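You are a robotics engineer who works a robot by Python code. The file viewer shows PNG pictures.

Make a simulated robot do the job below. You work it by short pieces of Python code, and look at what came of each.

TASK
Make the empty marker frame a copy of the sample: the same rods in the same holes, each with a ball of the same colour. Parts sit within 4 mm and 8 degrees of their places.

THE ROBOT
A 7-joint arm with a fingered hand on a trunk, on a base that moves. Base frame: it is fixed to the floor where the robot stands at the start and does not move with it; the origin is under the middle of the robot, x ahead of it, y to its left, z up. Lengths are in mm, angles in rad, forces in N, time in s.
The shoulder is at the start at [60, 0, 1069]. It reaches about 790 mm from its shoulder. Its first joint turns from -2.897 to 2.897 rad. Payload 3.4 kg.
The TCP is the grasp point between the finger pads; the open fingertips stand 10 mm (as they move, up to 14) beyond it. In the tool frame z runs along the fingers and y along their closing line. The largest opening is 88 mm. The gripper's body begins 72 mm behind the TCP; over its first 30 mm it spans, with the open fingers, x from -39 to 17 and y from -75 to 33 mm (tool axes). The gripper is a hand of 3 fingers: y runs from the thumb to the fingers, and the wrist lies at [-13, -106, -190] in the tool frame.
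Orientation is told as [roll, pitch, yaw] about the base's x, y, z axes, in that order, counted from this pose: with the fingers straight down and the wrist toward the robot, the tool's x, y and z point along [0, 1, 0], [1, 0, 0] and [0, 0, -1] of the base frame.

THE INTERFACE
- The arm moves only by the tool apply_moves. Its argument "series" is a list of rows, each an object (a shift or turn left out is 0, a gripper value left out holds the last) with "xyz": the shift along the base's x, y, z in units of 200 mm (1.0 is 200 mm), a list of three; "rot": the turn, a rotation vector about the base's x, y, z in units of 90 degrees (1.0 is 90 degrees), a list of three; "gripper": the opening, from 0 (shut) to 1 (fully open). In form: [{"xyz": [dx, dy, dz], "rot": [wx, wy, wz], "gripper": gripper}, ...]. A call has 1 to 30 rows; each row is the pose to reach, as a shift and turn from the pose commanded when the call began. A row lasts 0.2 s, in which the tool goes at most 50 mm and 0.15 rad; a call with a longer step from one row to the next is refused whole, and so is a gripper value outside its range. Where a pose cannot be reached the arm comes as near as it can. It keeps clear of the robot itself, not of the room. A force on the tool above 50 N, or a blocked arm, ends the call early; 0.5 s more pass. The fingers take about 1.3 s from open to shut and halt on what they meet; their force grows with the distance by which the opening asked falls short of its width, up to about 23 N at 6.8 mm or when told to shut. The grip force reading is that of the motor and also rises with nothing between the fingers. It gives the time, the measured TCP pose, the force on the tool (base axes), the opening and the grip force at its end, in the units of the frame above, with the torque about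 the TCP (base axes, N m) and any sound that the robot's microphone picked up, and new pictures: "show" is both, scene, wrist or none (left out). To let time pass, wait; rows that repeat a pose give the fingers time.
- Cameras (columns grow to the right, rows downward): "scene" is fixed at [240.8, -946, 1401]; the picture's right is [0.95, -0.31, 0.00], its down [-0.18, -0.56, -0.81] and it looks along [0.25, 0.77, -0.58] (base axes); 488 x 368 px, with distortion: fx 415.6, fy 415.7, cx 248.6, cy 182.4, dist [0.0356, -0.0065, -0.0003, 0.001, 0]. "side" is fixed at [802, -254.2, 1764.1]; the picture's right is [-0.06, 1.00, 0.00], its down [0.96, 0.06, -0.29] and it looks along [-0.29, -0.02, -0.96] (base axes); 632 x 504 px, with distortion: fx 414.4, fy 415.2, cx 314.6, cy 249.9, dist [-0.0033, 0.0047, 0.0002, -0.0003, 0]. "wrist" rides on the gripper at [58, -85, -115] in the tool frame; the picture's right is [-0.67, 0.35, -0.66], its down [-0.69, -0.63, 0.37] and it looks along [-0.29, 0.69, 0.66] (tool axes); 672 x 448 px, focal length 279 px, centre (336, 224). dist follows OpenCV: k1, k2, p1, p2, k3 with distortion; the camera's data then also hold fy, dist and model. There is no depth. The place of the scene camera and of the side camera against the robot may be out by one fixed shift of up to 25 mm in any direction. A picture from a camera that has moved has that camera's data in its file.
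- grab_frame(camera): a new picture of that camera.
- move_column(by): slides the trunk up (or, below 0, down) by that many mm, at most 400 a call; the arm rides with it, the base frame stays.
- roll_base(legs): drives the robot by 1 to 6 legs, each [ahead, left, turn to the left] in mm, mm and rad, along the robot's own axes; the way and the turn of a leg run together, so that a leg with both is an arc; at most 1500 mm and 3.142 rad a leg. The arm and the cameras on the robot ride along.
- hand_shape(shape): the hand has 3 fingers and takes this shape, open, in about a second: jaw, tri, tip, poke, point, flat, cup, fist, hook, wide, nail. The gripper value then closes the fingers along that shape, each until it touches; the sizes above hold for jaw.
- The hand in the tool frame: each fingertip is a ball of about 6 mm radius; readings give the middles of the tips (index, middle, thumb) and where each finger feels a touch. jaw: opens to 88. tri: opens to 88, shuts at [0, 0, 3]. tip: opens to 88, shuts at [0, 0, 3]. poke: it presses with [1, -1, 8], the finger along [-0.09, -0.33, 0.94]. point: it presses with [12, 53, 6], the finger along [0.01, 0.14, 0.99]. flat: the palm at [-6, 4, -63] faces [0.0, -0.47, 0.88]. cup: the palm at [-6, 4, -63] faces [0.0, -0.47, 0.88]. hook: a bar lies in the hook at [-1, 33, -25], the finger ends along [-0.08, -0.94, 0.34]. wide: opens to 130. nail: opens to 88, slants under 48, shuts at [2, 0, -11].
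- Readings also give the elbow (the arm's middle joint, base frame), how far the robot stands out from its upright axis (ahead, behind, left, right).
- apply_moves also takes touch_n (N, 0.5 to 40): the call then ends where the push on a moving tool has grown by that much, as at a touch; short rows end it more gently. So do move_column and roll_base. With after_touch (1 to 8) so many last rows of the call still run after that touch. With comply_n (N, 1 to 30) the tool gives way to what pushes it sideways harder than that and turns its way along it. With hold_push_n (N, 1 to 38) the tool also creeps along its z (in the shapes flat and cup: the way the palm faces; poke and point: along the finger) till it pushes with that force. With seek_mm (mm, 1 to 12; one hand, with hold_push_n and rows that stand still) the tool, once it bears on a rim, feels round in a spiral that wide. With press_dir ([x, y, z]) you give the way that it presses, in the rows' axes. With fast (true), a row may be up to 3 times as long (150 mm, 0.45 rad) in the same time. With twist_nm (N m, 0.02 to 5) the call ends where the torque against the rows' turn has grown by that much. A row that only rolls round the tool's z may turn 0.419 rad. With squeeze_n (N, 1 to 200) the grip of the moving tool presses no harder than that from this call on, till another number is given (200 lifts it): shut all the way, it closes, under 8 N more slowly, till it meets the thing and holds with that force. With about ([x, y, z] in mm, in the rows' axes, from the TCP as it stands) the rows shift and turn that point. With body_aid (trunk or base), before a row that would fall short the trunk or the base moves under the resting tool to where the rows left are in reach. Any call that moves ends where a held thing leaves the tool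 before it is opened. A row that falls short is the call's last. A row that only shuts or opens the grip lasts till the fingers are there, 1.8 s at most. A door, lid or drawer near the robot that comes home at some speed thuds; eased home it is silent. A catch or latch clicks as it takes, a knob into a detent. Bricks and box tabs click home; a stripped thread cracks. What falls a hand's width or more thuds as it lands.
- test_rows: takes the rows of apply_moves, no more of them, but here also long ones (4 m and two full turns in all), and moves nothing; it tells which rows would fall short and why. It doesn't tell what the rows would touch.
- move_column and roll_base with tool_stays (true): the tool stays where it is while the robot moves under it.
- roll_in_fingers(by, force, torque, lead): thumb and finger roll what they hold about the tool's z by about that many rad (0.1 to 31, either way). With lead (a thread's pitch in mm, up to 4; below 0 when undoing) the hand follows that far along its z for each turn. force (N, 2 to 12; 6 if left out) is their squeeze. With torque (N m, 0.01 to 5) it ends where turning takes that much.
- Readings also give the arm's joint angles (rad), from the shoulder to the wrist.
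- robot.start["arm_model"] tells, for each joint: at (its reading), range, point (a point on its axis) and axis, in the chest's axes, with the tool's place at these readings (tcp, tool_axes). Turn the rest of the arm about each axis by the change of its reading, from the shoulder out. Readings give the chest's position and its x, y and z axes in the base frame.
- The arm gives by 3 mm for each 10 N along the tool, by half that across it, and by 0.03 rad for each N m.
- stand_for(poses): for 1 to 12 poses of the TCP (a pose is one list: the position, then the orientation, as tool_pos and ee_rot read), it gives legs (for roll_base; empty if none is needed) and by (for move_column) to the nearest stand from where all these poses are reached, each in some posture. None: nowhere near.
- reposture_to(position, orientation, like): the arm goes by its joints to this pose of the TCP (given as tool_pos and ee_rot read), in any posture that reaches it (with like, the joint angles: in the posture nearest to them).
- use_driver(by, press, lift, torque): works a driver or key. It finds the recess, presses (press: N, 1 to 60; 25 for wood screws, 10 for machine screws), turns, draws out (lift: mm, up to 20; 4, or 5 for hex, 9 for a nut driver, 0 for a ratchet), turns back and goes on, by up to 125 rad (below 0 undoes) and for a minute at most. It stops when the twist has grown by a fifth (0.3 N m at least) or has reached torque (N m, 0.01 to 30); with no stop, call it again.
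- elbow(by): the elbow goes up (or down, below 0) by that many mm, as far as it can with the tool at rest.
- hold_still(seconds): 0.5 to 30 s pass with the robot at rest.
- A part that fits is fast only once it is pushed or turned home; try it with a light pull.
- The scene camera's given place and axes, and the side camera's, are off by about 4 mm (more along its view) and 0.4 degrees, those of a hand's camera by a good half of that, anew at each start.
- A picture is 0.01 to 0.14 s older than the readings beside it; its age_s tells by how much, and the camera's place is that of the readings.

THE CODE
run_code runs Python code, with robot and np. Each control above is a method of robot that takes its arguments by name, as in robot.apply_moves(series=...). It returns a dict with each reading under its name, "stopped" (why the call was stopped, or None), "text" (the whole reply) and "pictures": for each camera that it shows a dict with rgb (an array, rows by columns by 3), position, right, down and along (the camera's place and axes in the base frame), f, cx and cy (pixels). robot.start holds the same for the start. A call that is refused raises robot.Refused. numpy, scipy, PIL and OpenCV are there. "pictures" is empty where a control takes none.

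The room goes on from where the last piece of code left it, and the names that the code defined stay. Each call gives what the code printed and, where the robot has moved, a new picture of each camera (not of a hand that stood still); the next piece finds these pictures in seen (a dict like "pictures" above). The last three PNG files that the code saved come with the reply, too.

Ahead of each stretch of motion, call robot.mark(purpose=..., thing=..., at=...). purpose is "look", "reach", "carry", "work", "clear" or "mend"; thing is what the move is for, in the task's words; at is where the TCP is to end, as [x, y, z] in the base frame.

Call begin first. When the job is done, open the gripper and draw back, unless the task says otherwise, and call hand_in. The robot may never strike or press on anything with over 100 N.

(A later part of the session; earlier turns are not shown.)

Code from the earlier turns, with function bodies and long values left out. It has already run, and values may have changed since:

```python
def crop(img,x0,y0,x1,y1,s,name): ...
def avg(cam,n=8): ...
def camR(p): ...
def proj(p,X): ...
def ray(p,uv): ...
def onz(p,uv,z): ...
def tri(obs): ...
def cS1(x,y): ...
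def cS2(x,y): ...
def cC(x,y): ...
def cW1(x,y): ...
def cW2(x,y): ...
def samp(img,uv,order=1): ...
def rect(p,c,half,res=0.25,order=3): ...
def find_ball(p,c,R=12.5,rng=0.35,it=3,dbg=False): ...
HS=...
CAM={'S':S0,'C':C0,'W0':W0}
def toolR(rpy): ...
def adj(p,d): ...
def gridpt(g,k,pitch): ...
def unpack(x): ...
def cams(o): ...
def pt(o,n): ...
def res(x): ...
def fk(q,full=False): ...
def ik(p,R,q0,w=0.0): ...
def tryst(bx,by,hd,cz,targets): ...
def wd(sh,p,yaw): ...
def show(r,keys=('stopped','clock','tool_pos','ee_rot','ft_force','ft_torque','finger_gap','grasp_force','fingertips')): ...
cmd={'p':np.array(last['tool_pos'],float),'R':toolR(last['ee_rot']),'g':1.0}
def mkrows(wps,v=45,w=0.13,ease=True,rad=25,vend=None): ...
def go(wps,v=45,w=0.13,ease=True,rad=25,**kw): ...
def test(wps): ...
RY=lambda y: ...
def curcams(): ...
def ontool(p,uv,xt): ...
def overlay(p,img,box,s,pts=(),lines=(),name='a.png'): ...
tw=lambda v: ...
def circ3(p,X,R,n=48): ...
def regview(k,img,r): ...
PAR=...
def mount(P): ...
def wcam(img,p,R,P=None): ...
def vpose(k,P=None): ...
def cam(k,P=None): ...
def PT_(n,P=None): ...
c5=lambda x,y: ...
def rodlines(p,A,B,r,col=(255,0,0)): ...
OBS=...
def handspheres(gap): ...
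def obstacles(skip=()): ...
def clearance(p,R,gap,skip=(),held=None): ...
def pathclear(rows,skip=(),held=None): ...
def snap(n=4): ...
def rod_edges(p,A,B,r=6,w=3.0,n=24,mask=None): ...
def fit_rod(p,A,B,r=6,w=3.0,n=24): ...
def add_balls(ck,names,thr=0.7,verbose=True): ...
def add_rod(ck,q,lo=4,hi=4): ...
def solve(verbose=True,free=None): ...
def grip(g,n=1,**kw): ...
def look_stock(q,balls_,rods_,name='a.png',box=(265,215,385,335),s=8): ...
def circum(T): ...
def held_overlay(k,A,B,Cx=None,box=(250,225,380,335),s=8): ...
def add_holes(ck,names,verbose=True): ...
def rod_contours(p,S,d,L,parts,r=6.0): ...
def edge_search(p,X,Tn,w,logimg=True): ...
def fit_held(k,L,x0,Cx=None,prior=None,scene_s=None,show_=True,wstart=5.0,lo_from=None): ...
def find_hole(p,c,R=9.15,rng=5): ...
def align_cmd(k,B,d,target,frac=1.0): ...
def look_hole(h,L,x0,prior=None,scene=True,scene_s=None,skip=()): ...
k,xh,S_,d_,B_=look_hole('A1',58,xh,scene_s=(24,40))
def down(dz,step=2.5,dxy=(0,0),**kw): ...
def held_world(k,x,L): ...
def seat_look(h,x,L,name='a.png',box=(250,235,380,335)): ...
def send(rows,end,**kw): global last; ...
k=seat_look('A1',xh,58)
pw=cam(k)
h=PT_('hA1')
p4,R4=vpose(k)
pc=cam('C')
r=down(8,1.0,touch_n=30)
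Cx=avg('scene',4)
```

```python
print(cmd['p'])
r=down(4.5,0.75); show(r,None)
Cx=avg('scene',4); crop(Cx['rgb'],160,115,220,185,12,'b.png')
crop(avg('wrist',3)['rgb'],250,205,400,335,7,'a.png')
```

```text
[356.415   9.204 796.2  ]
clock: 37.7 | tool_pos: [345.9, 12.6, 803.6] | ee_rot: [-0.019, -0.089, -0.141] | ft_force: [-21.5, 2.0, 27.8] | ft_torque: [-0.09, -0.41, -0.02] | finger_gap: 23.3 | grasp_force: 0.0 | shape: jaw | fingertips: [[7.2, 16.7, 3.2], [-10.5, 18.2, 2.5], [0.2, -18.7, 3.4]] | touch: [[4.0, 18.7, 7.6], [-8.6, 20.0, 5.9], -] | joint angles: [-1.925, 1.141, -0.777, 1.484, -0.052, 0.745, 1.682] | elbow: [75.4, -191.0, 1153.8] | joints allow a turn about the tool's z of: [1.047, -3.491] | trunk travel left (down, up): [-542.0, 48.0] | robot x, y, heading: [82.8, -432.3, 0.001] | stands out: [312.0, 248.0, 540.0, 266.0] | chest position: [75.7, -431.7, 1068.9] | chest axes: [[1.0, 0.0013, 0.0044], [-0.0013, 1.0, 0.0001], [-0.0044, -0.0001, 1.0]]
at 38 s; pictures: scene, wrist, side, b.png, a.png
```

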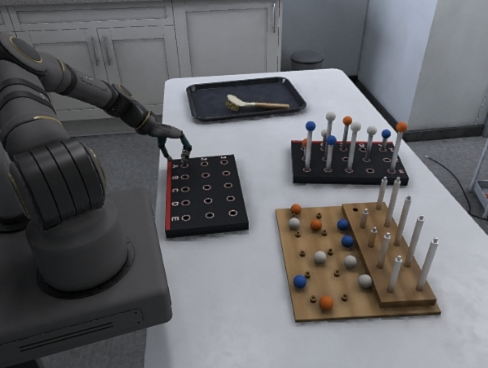

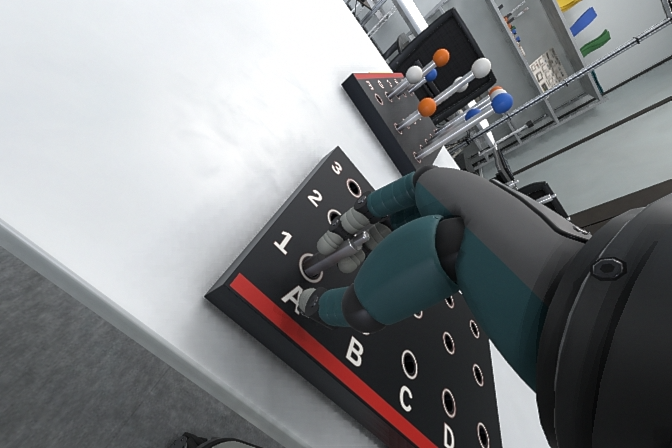

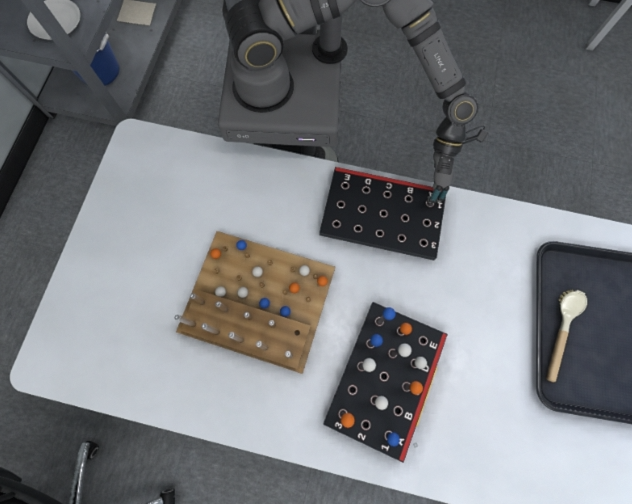

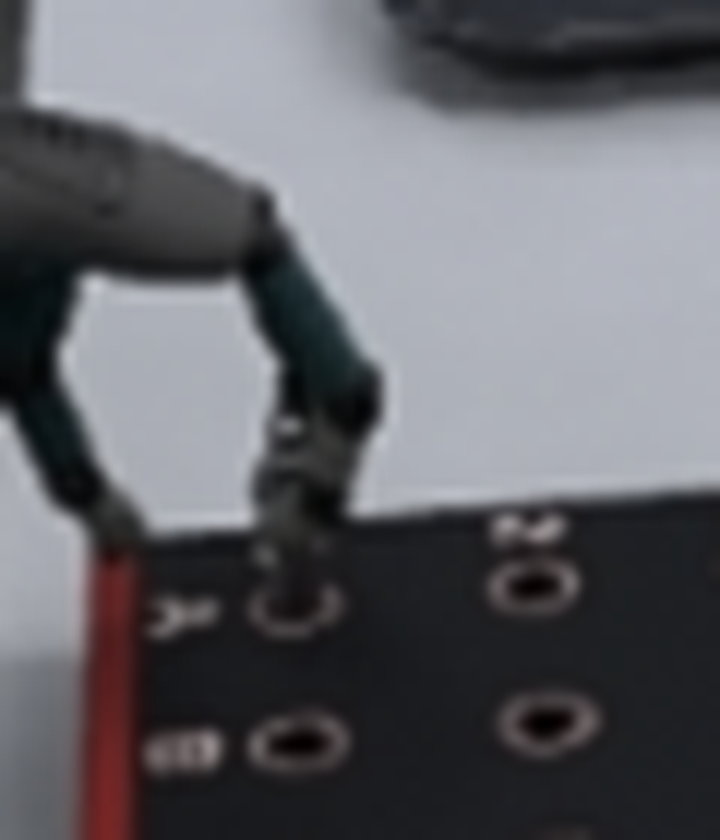

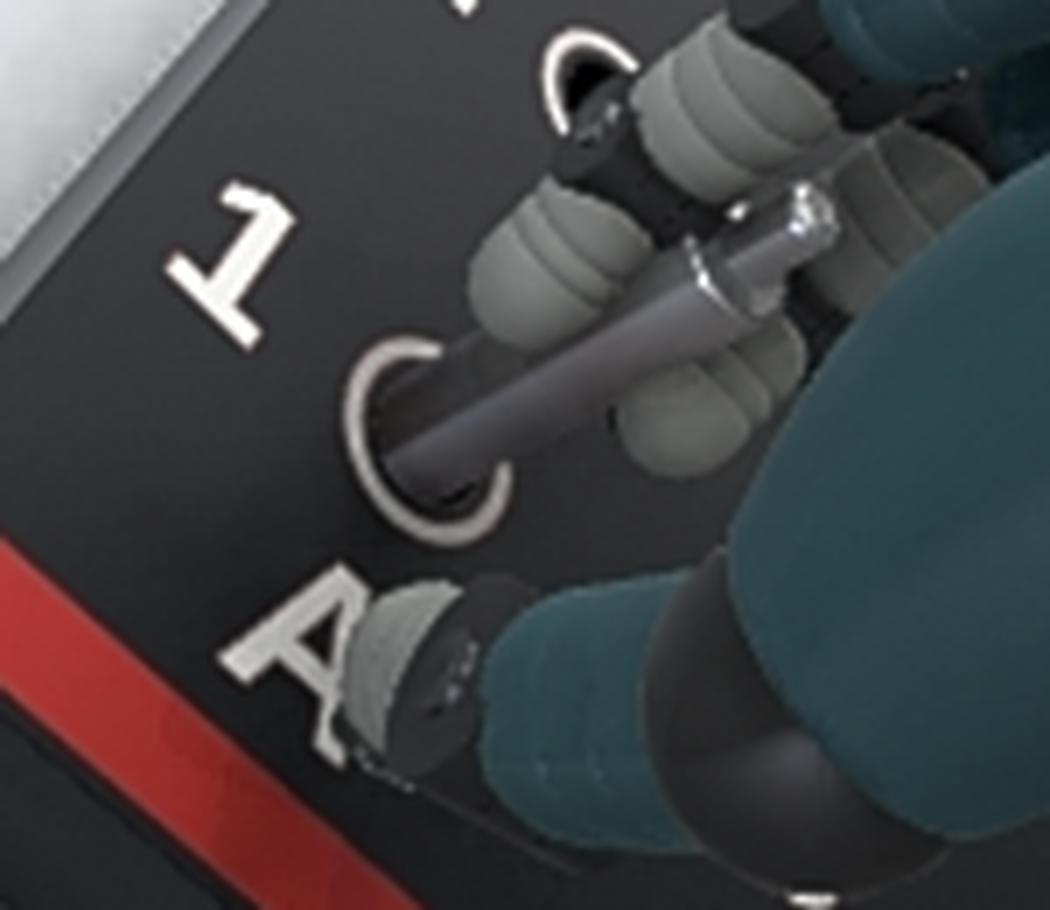

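```python
r=go([(np.array([352.5,10.2,805.0]),None,None)],v=3,ease=False); show(r,None)
Cx=avg('scene',4); crop(Cx['rgb'],160,115,220,185,12,'b.png')
Wa=avg('wrist',3); crop(Wa['rgb'],280,205,390,300,10,'a.png')
```

```text
clock: 39.3 | tool_pos: [342.8, 13.1, 803.8] | ee_rot: [-0.022, -0.07, -0.14] | ft_force: [-14.5, 2.7, 2.2] | ft_torque: [-0.01, -0.03, 0.16] | finger_gap: 24.2 | grasp_force: 0.0 | shape: jaw | fingertips: [[7.5, 22.6, 4.3], [-10.3, 19.1, 4.6], [0.2, -18.7, 3.4]] | touch: [[4.1, 25.4, 6.0], [-6.6, 22.7, 5.5], -] | joint angles: [-1.927, 1.119, -0.77, 1.499, -0.051, 0.747, 1.67] | elbow: [79.1, -195.1, 1159.5] | joints allow a turn about the tool's z of: [1.047, 0.0] | trunk travel left (down, up): [-542.0, 48.0] | robot x, y, heading: [82.9, -432.3, 0.001] | stands out: [310.0, 248.0, 540.0, 266.0] | chest position: [76.4, -429.2, 1068.4] | chest axes: [[1.0, 0.0012, 0.0025], [-0.0012, 1.0, -0.0018], [-0.0025, 0.0018, 1.0]]
at 39 s; pictures: scene, wrist, side, b.png, a.png
```

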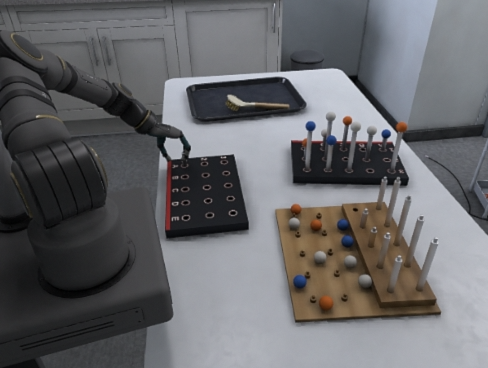

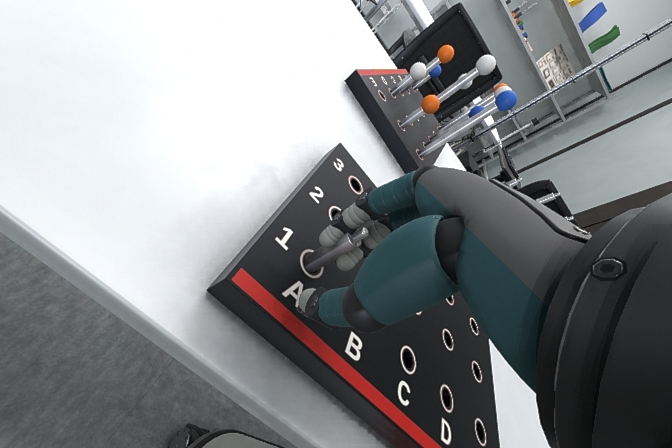

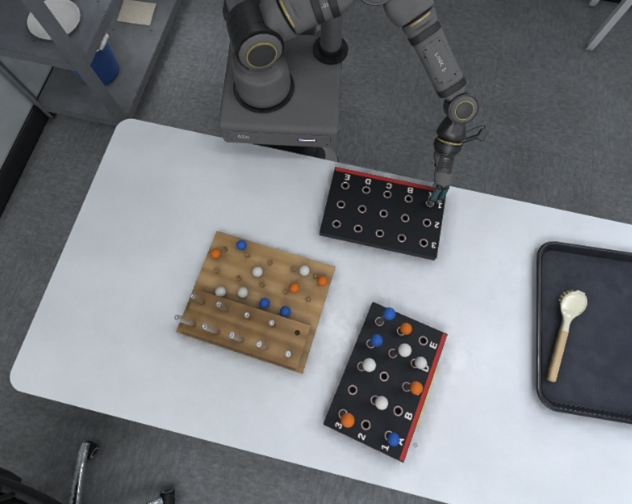

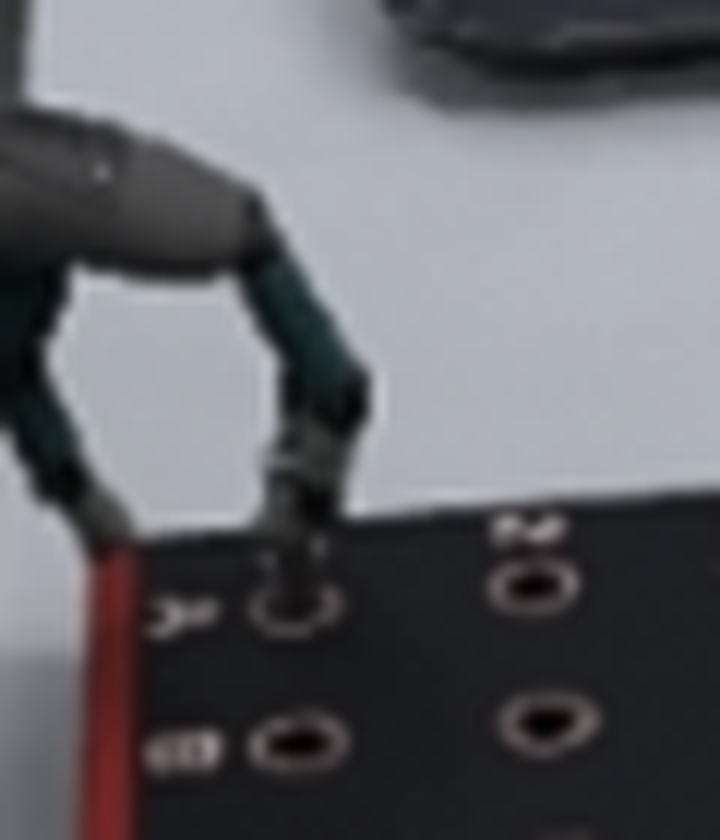

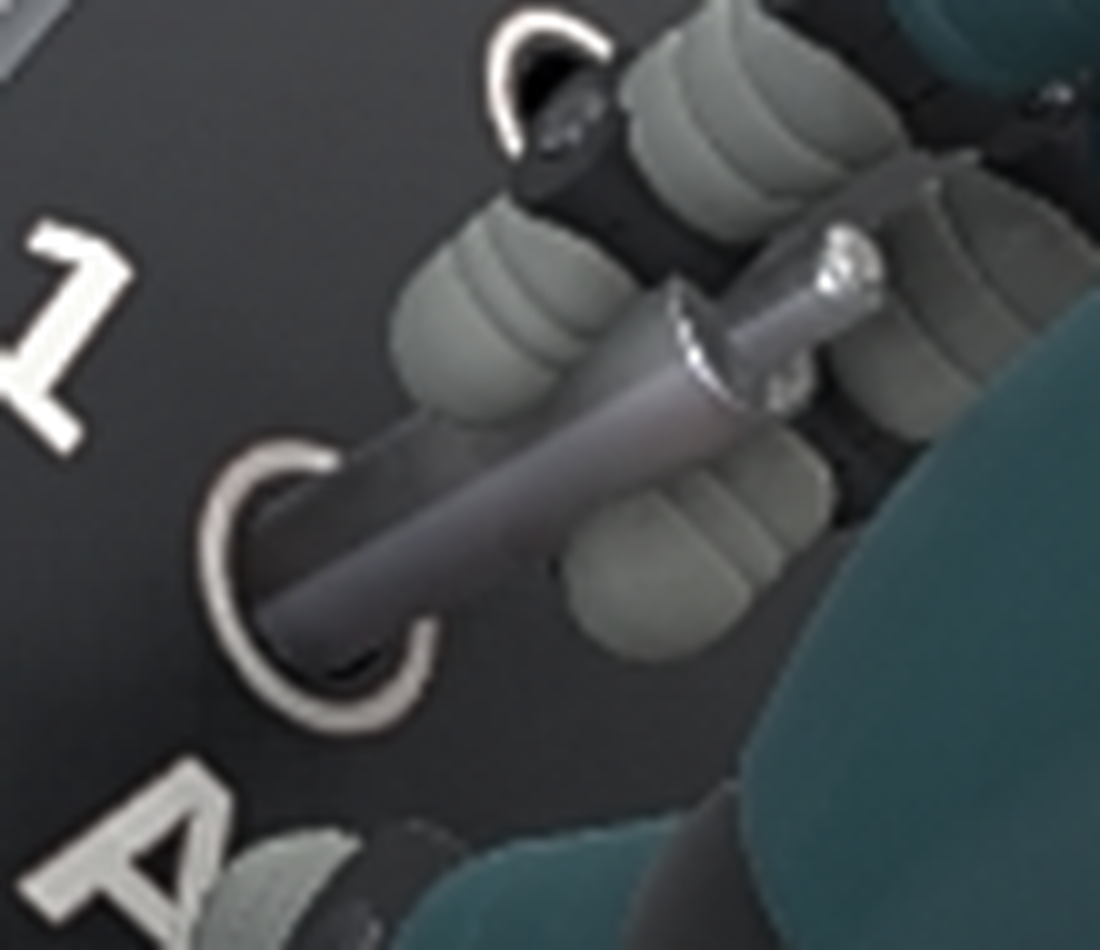

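```python
r=down(-8,1.3,touch_n=8); show(r,None)
Cx=avg('scene',4); crop(Cx['rgb'],160,115,220,185,12,'b.png')
Wa=avg('wrist',3); crop(Wa['rgb'],280,205,390,300,10,'a.png')
```

```text
clock: 40.6 | tool_pos: [348.4, 5.4, 803.7] | ee_rot: [-0.03, -0.072, -0.158] | ft_force: [1.2, -4.9, 1.5] | ft_torque: [-0.04, -0.01, -0.08] | finger_gap: 25.7 | grasp_force: 0.1 | shape: jaw | fingertips: [[6.5, 22.4, 4.2], [-5.1, 17.3, 2.2], [-0.7, -18.0, 3.6]] | touch: [[5.4, 20.4, 2.7], [-1.6, 15.0, 3.2], -] | joint angles: [-1.922, 1.121, -0.773, 1.504, -0.051, 0.756, 1.674] | elbow: [78.0, -195.4, 1157.2] | joints allow a turn about the tool's z of: [1.047, 0.0] | trunk travel left (down, up): [-542.0, 48.0] | robot x, y, heading: [82.9, -432.3, 0.001] | stands out: [315.0, 248.0, 536.0, 266.0] | chest position: [80.5, -431.2, 1068.0] | chest axes: [[1.0, 0.0012, 0.0009], [-0.0012, 1.0, -0.0009], [-0.0009, 0.0009, 1.0]] | stopped in row 3: the force on the tool changed by as much as was asked; the commanded pose now lies on the row's line, as far along as the tool got
at 41 s; pictures: scene, wrist, side, b.png, a.png
```

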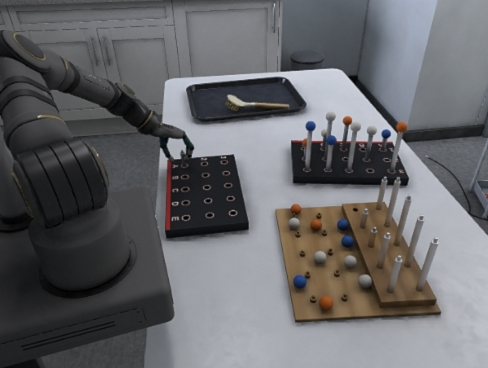

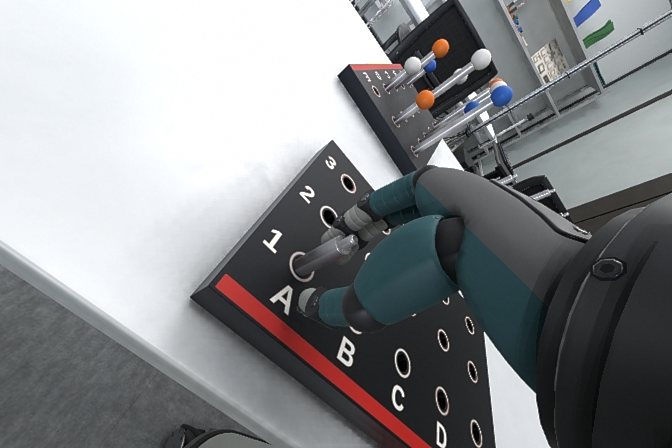

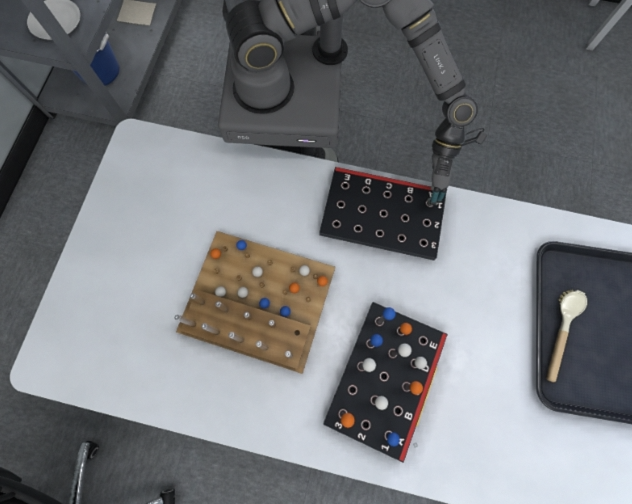

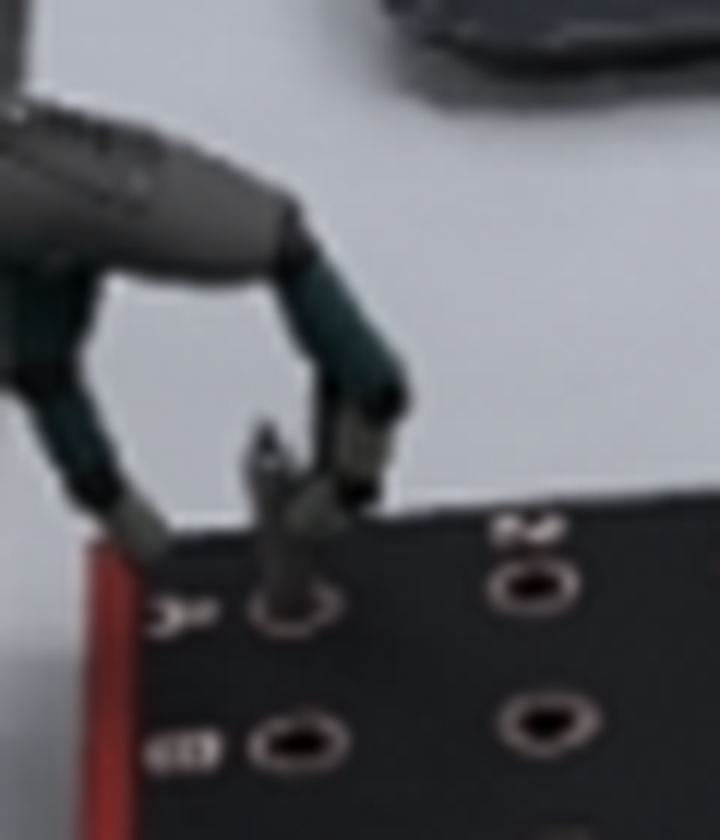

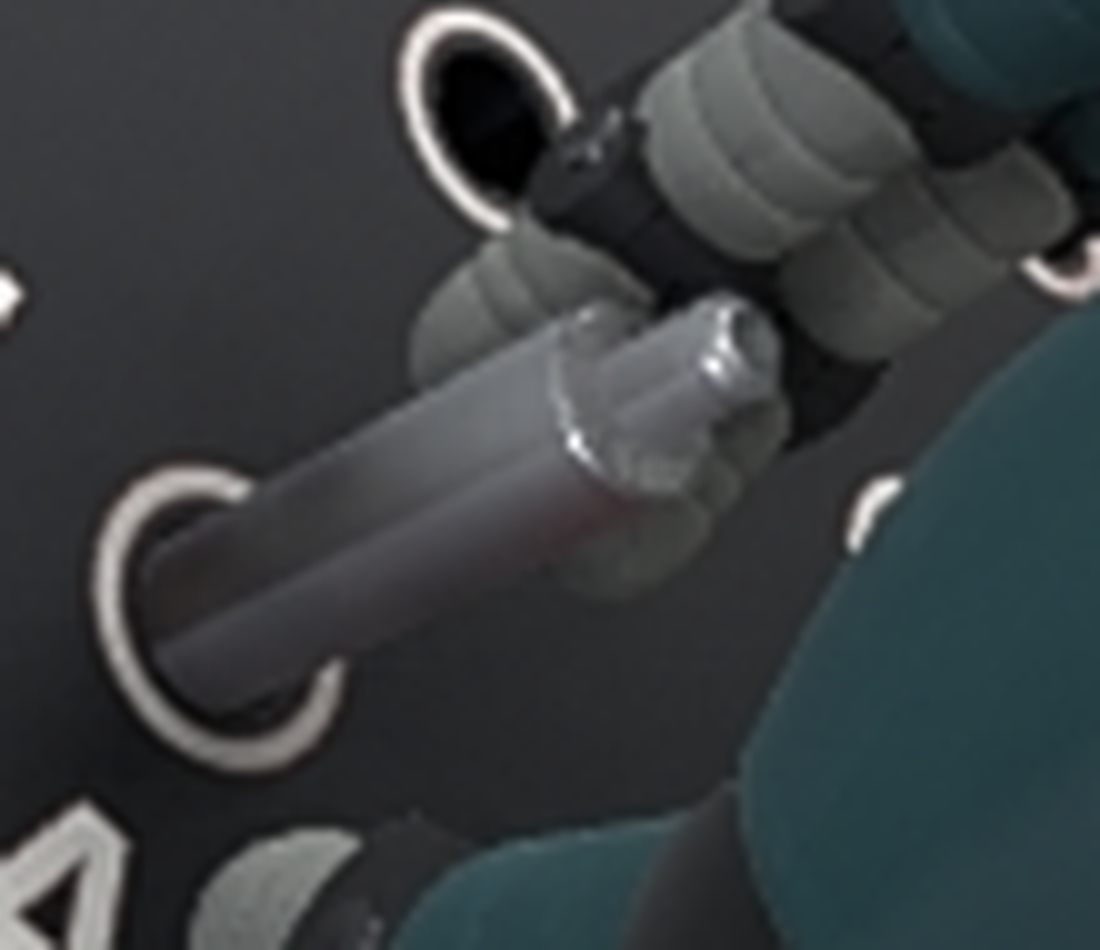

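```python
OBS[:]=[ob for ob in OBS if ob[0] not in('W14','W15','W16')]
FV=[0]
_PT=PT_
def PT_(n,P=None):
    P=P or PAR
    if not isinstance(n,tuple) and n[0]=='H': return gridpt(np.r_[P['g'+n[1]][:2],P['g'][2],P['g'+n[1]][2]],n[2:],P['pitch'])
    return _PT(n,P)
def frame_moved():
    v=str(FV[0]); FV[0]+=1; PAR['g'+v]=PAR['g'][[0,1,3]].copy()
    OBS[:]=[(ck,('H'+v+n[1:]) if (not isinstance(n,tuple) and n[0]=='h') else n,u,s) for ck,n,u,s in OBS]
def fixed_holes(ck,names,n=5,add=True,rng=7):
    img=avg({'S':'side','C':'scene'}[ck],n); p=dict(cam(ck)); p['rgb']=img['rgb']; out={}
    for h in names:
        X=PT_('h'+h); u,sc=find_hole(p,X,rng=rng)
        if u is not None and sc>0.8:
            out[h]=onz(p,u,X[2])[0][:2]-X[:2]
            if add: OBS.append((ck,'h'+h,u,0.2))
    return out
frame_moved()
for ck in 'SC': print(ck,{h:np.round(v,1).tolist() for h,v in fixed_holes(ck,[h for h in HS if h!='A1']).items()})
solve(['g'],free=['g'])
k=snap(); add_holes(k,[q for q in HS if q!='A1']); add_balls(k,['sE2','sC1','sD1','sD2']); solve(['g','v'+k],free=['g','v'+k])
p4,R4=vpose(k); h=PT_('hA1'); print('rod in tool',R4.T@(h+[0,0,26]-p4),'off',p4-cmd['p'],cmd['p'])
pw=cam(k); overlay(pw,CAM[k]['rgb'],(280,205,390,300),10,[],rodlines(pw,h,h+[0,0,40],6)+rodlines(pw,h+[0,0,40],h+[0,0,48],2.5,(0,255,255)),'a.png')
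```

```text
S {'E1': [1.0, 1.1], 'D1': [2.2, 1.0], 'C1': [3.3, 0.9], 'B1': [4.2, 0.8], 'E2': [0.5, 0.1], 'D2': [1.9, -0.2], 'C2': [2.8, -0.2], 'B2': [4.0, -0.5], 'A2': [5.3, -0.4], 'E3': [0.5, -1.0], 'D3': [1.5, -1.3], 'C3': [2.8, -1.3], 'B3': [4.0, -1.3], 'A3': [5.2, -1.5]}
C {'E1': [0.5, 0.8], 'D1': [2.0, 1.5], 'C1': [3.1, 0.8], 'B1': [4.4, 0.7], 'E2': [0.7, 0.4], 'D2': [1.4, -0.3], 'C2': [2.9, -0.7], 'B2': [4.0, -0.9], 'A2': [5.2, -1.0], 'E3': [0.2, -1.1], 'D3': [1.7, -1.0], 'C3': [2.7, -1.4], 'B3': [4.2, -1.6], 'A3': [5.4, -2.0]}
g [ 399.741 -112.789  777.161   -0.169] +- [0.102 0.119 0.036 0.001]
rms 0.627
W17 [('D1', [-0.5, 1.6], 0.95), ('C1', [-0.7, 1.5], 0.95), ('E2', [-0.5, 1.3], 0.93), ('D2', [-0.5, 1.3], 0.95), ('E3', [-0.6, 1.0], 0.9), ('A3', [-0.7, 1.0], 0.96)]
W17 sE2 [-0.5   0.83] R 13.02 0.96 True | W17 sC1 [-0.62  0.89] R 13.2 0.88 False | W17 sD1 [-0.63  0.88] R 13.13 0.72 True | W17 sD2 [-0.76  1.09] R 13.19 0.86 True | 
g [ 399.723 -112.787  777.161   -0.169] +- [0.101 0.115 0.035 0.001]
vW17 [ 0.933  0.008  0.525 -0.001 -0.002  0.001] +- [0.182 0.271 0.248 0.001 0.001 0.001]
rms 0.622
rod in tool [ 2.78  14.481  2.678] off [-3.068 -3.67  -0.168] [352.5  10.2 805. ]
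at 41 s; pictures: a.png
```

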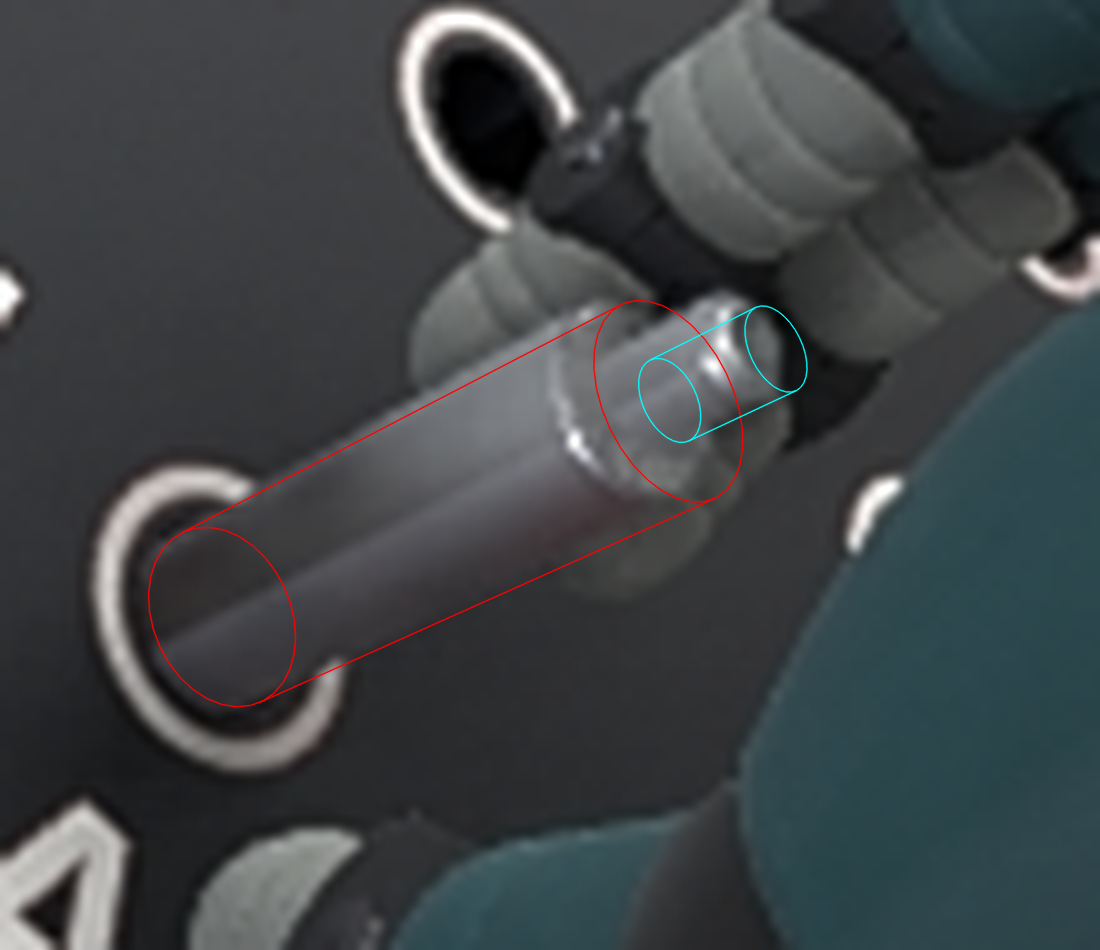

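```python
Rn=RY(-0.15); OFFH=np.array([1.3,-1.25,0.0]); pn=h+[0,0,27]-Rn@np.array([-0.8,1.0,3])-OFFH; print(pn-cmd['p'])
r=go([(pn,Rn,0.27)],v=8,w=0.04); show(r,None)
k=snap(); add_holes(k,[q for q in HS if q!='A1']); solve(['v'+k],free=['v'+k])
p4,R4=vpose(k); print('rod in tool',R4.T@(h+[0,0,27]-p4),'off',p4-cmd['p'])
pw=cam(k); overlay(pw,CAM[k]['rgb'],(270,225,380,320),10,[],rodlines(pw,h,h+[0,0,40],6)+rodlines(pw,h+[0,0,40],h+[0,0,48],2.5,(0,255,255)),'a.png')
Cx=avg('scene',4); pc=cam('C'); overlay(pc,Cx['rgb'],(160,115,220,185),12,[],rodlines(pc,h,h+[0,0,40],6),'b.png')
```

```text
[ 9.651 -1.12   2.161]
clock: 42.1 | tool_pos: [359.0, 7.6, 807.0] | ee_rot: [-0.011, 0.0, -0.144] | ft_force: [0.1, -0.3, -0.3] | ft_torque: [-0.02, -0.04, 0.02] | finger_gap: 22.9 | grasp_force: 0.2 | shape: jaw | fingertips: [[4.3, 14.3, 1.4], [-8.9, 18.0, 3.1], [-0.7, -18.0, 3.6]] | joint angles: [-1.847, 1.066, -0.733, 1.517, -0.028, 0.709, 1.595] | elbow: [98.4, -195.2, 1173.5] | joints allow a turn about the tool's z of: [1.047, -1.396] | trunk travel left (down, up): [-542.0, 48.0] | robot x, y, heading: [82.8, -432.3, 0.001] | stands out: [327.0, 248.0, 534.0, 266.0] | chest position: [80.0, -430.3, 1068.2] | chest axes: [[1.0, 0.0013, 0.0008], [-0.0013, 1.0, -0.0015], [-0.0008, 0.0015, 1.0]]
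W18 [('D1', [0.3, -0.2], 0.95), ('C1', [0.3, -0.2], 0.94), ('E2', [0.1, -0.2], 0.95), ('D2', [0.2, -0.2], 0.96), ('E3', [-0.0, -0.2], 0.91), ('D3', [0.1, -0.1], 0.87), ('A3', [0.2, -0.2], 0.96)]
vW18 [-0.163  0.076 -0.204 -0.    -0.    -0.   ] +- [0.211 0.256 0.249 0.001 0.001 0.001]
rms 0.596
rod in tool [-0.272  5.902  2.823] off [-3.627 -1.029 -0.183]
at 42 s; pictures: scene, wrist, side, a.png, b.png
```

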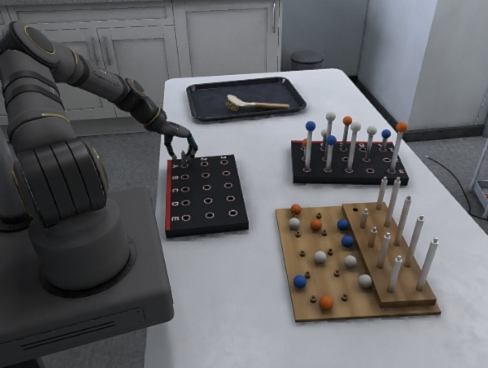

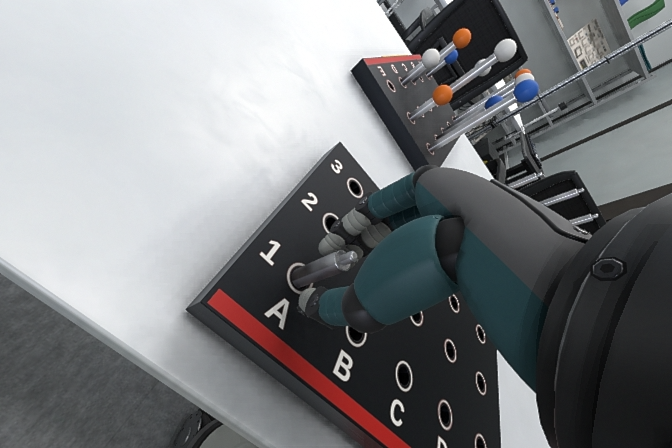

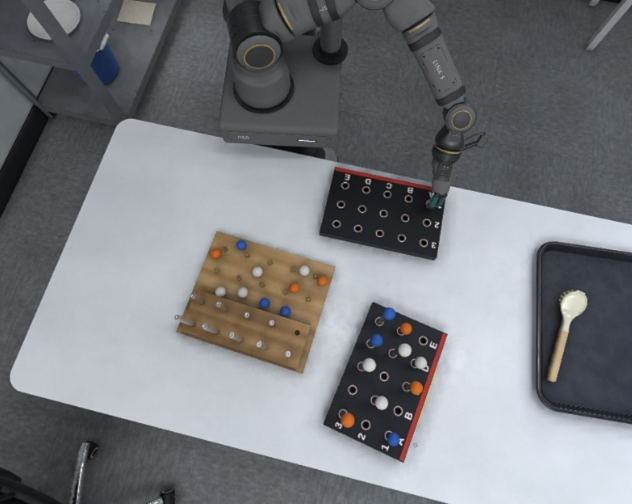

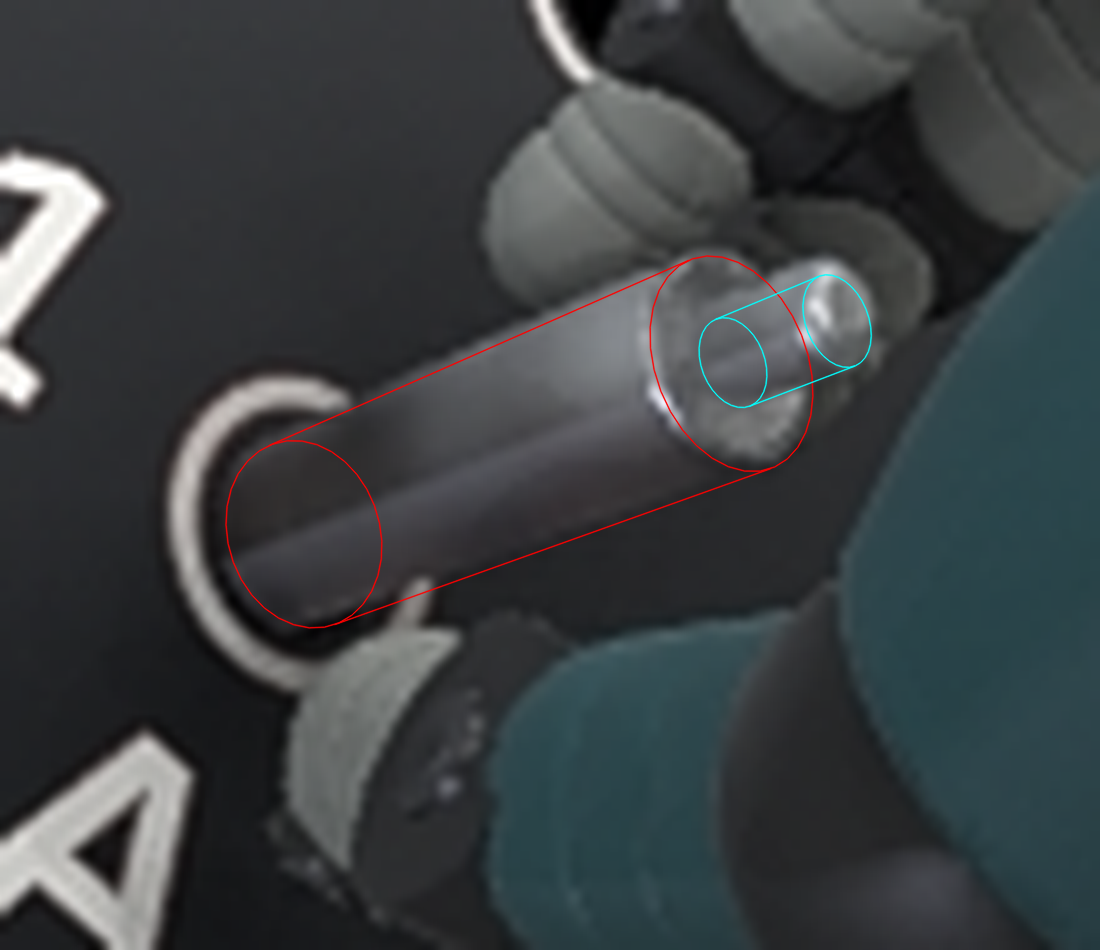

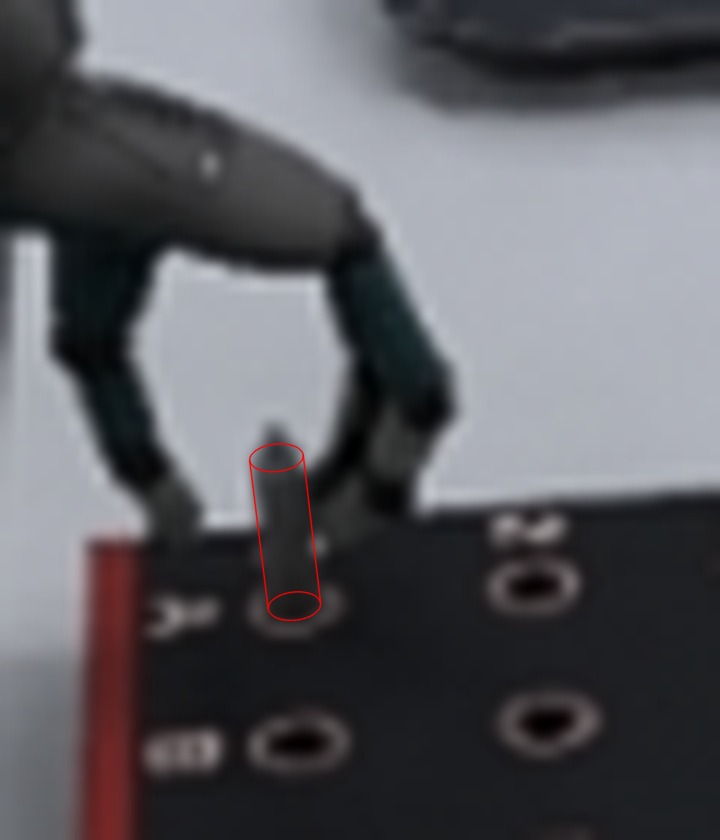

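```python
def sync(k): cmd['p'],cmd['R']=[a.copy() for a in vpose(k)]
sync(k); robot.mark(purpose='work',thing='short rod in hole A1 (light pull)',at=[float(v) for v in h+[0,0,33]])
Rn=RY(-0.15); pn=h+[0,0,27]-Rn@np.array([-0.6,1.0,3])
r=go([(pn,Rn,0.25)],v=8,w=0.04)
r=grip(0.0,squeeze_n=7); show(r,None)
k=snap(); add_holes(k,[q for q in HS if q!='A1'],False); solve(False,free=['v'+k]); p4,R4=vpose(k); print('rod in tool',R4.T@(h+[0,0,27]-p4),'off',p4-cmd['p'])
crop(CAM[k]['rgb'],270,225,380,320,10,'b.png')
r=down(-4.5,1.5,touch_n=5); show(r,None)
k=snap(); add_holes(k,[q for q in HS if q!='A1'],False); solve(False,free=['v'+k]); p4,R4=vpose(k); print('off',p4-cmd['p'])
pw=cam(k); overlay(pw,CAM[k]['rgb'],(270,225,380,320),10,[],rodlines(pw,h,h+[0,0,40],6)+rodlines(pw,h+[0,0,40],h+[0,0,48],2.5,(0,255,255)),'a.png')
```

```text
clock: 44.5 | tool_pos: [364.1, 7.7, 807.3] | ee_rot: [-0.002, 0.007, -0.153] | ft_force: [0.4, 0.0, 0.2] | mean force: [0.14, -0.12, 0.24] | ft_torque: [-0.02, 0.0, 0.0] | finger_gap: 3.5 | grasp_force: 5.3 | shape: jaw | fingertips: [[4.9, 9.4, 3.5], [-10.0, 7.3, 4.6], [-0.2, -8.4, 1.4]] | touch: [[3.9, 7.1, 3.5], [-5.3, 5.0, 3.2], [-0.1, -4.4, 3.3]] | joint angles: [-1.834, 1.061, -0.733, 1.518, -0.023, 0.698, 1.593] | elbow: [98.8, -195.4, 1175.2] | joints allow a turn about the tool's z of: [1.222, -1.396] | trunk travel left (down, up): [-542.0, 48.0] | robot x, y, heading: [82.8, -432.3, 0.001] | stands out: [323.0, 248.0, 532.0, 266.0] | chest position: [80.1, -430.3, 1068.2] | chest axes: [[1.0, 0.0012, 0.0008], [-0.0012, 1.0, -0.0015], [-0.0008, 0.0015, 1.0]]
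rms 0.578
rod in tool [-0.514  1.429  3.17 ] off [-0.413 -0.014  0.178]
clock: 45.6 | tool_pos: [363.9, 8.6, 811.5] | ee_rot: [0.0, 0.007, -0.153] | ft_force: [0.3, -1.1, 0.0] | ft_torque: [0.0, 0.02, 0.02] | finger_gap: 5.2 | grasp_force: 5.1 | shape: jaw | fingertips: [[4.9, 9.4, 3.5], [-10.0, 6.4, 2.8], [-0.4, -9.2, 2.2]] | touch: [[1.9, 6.2, 3.0], [-6.4, 3.6, 2.4], [0.1, -4.4, 1.8]] | joint angles: [-1.834, 1.051, -0.735, 1.52, -0.026, 0.705, 1.588] | elbow: [100.8, -195.2, 1174.5] | joints allow a turn about the tool's z of: [1.222, -1.396] | trunk travel left (down, up): [-542.0, 48.0] | robot x, y, heading: [82.8, -432.3, 0.001] | stands out: [324.0, 248.0, 533.0, 266.0] | chest position: [80.1, -430.3, 1068.2] | chest axes: [[1.0, 0.0012, 0.0008], [-0.0012, 1.0, -0.0015], [-0.0008, 0.0015, 1.0]]
rms 0.593
off [-0.12   0.59   0.341]
at 46 s; pictures: scene, wrist, side, b.png, a.png
```

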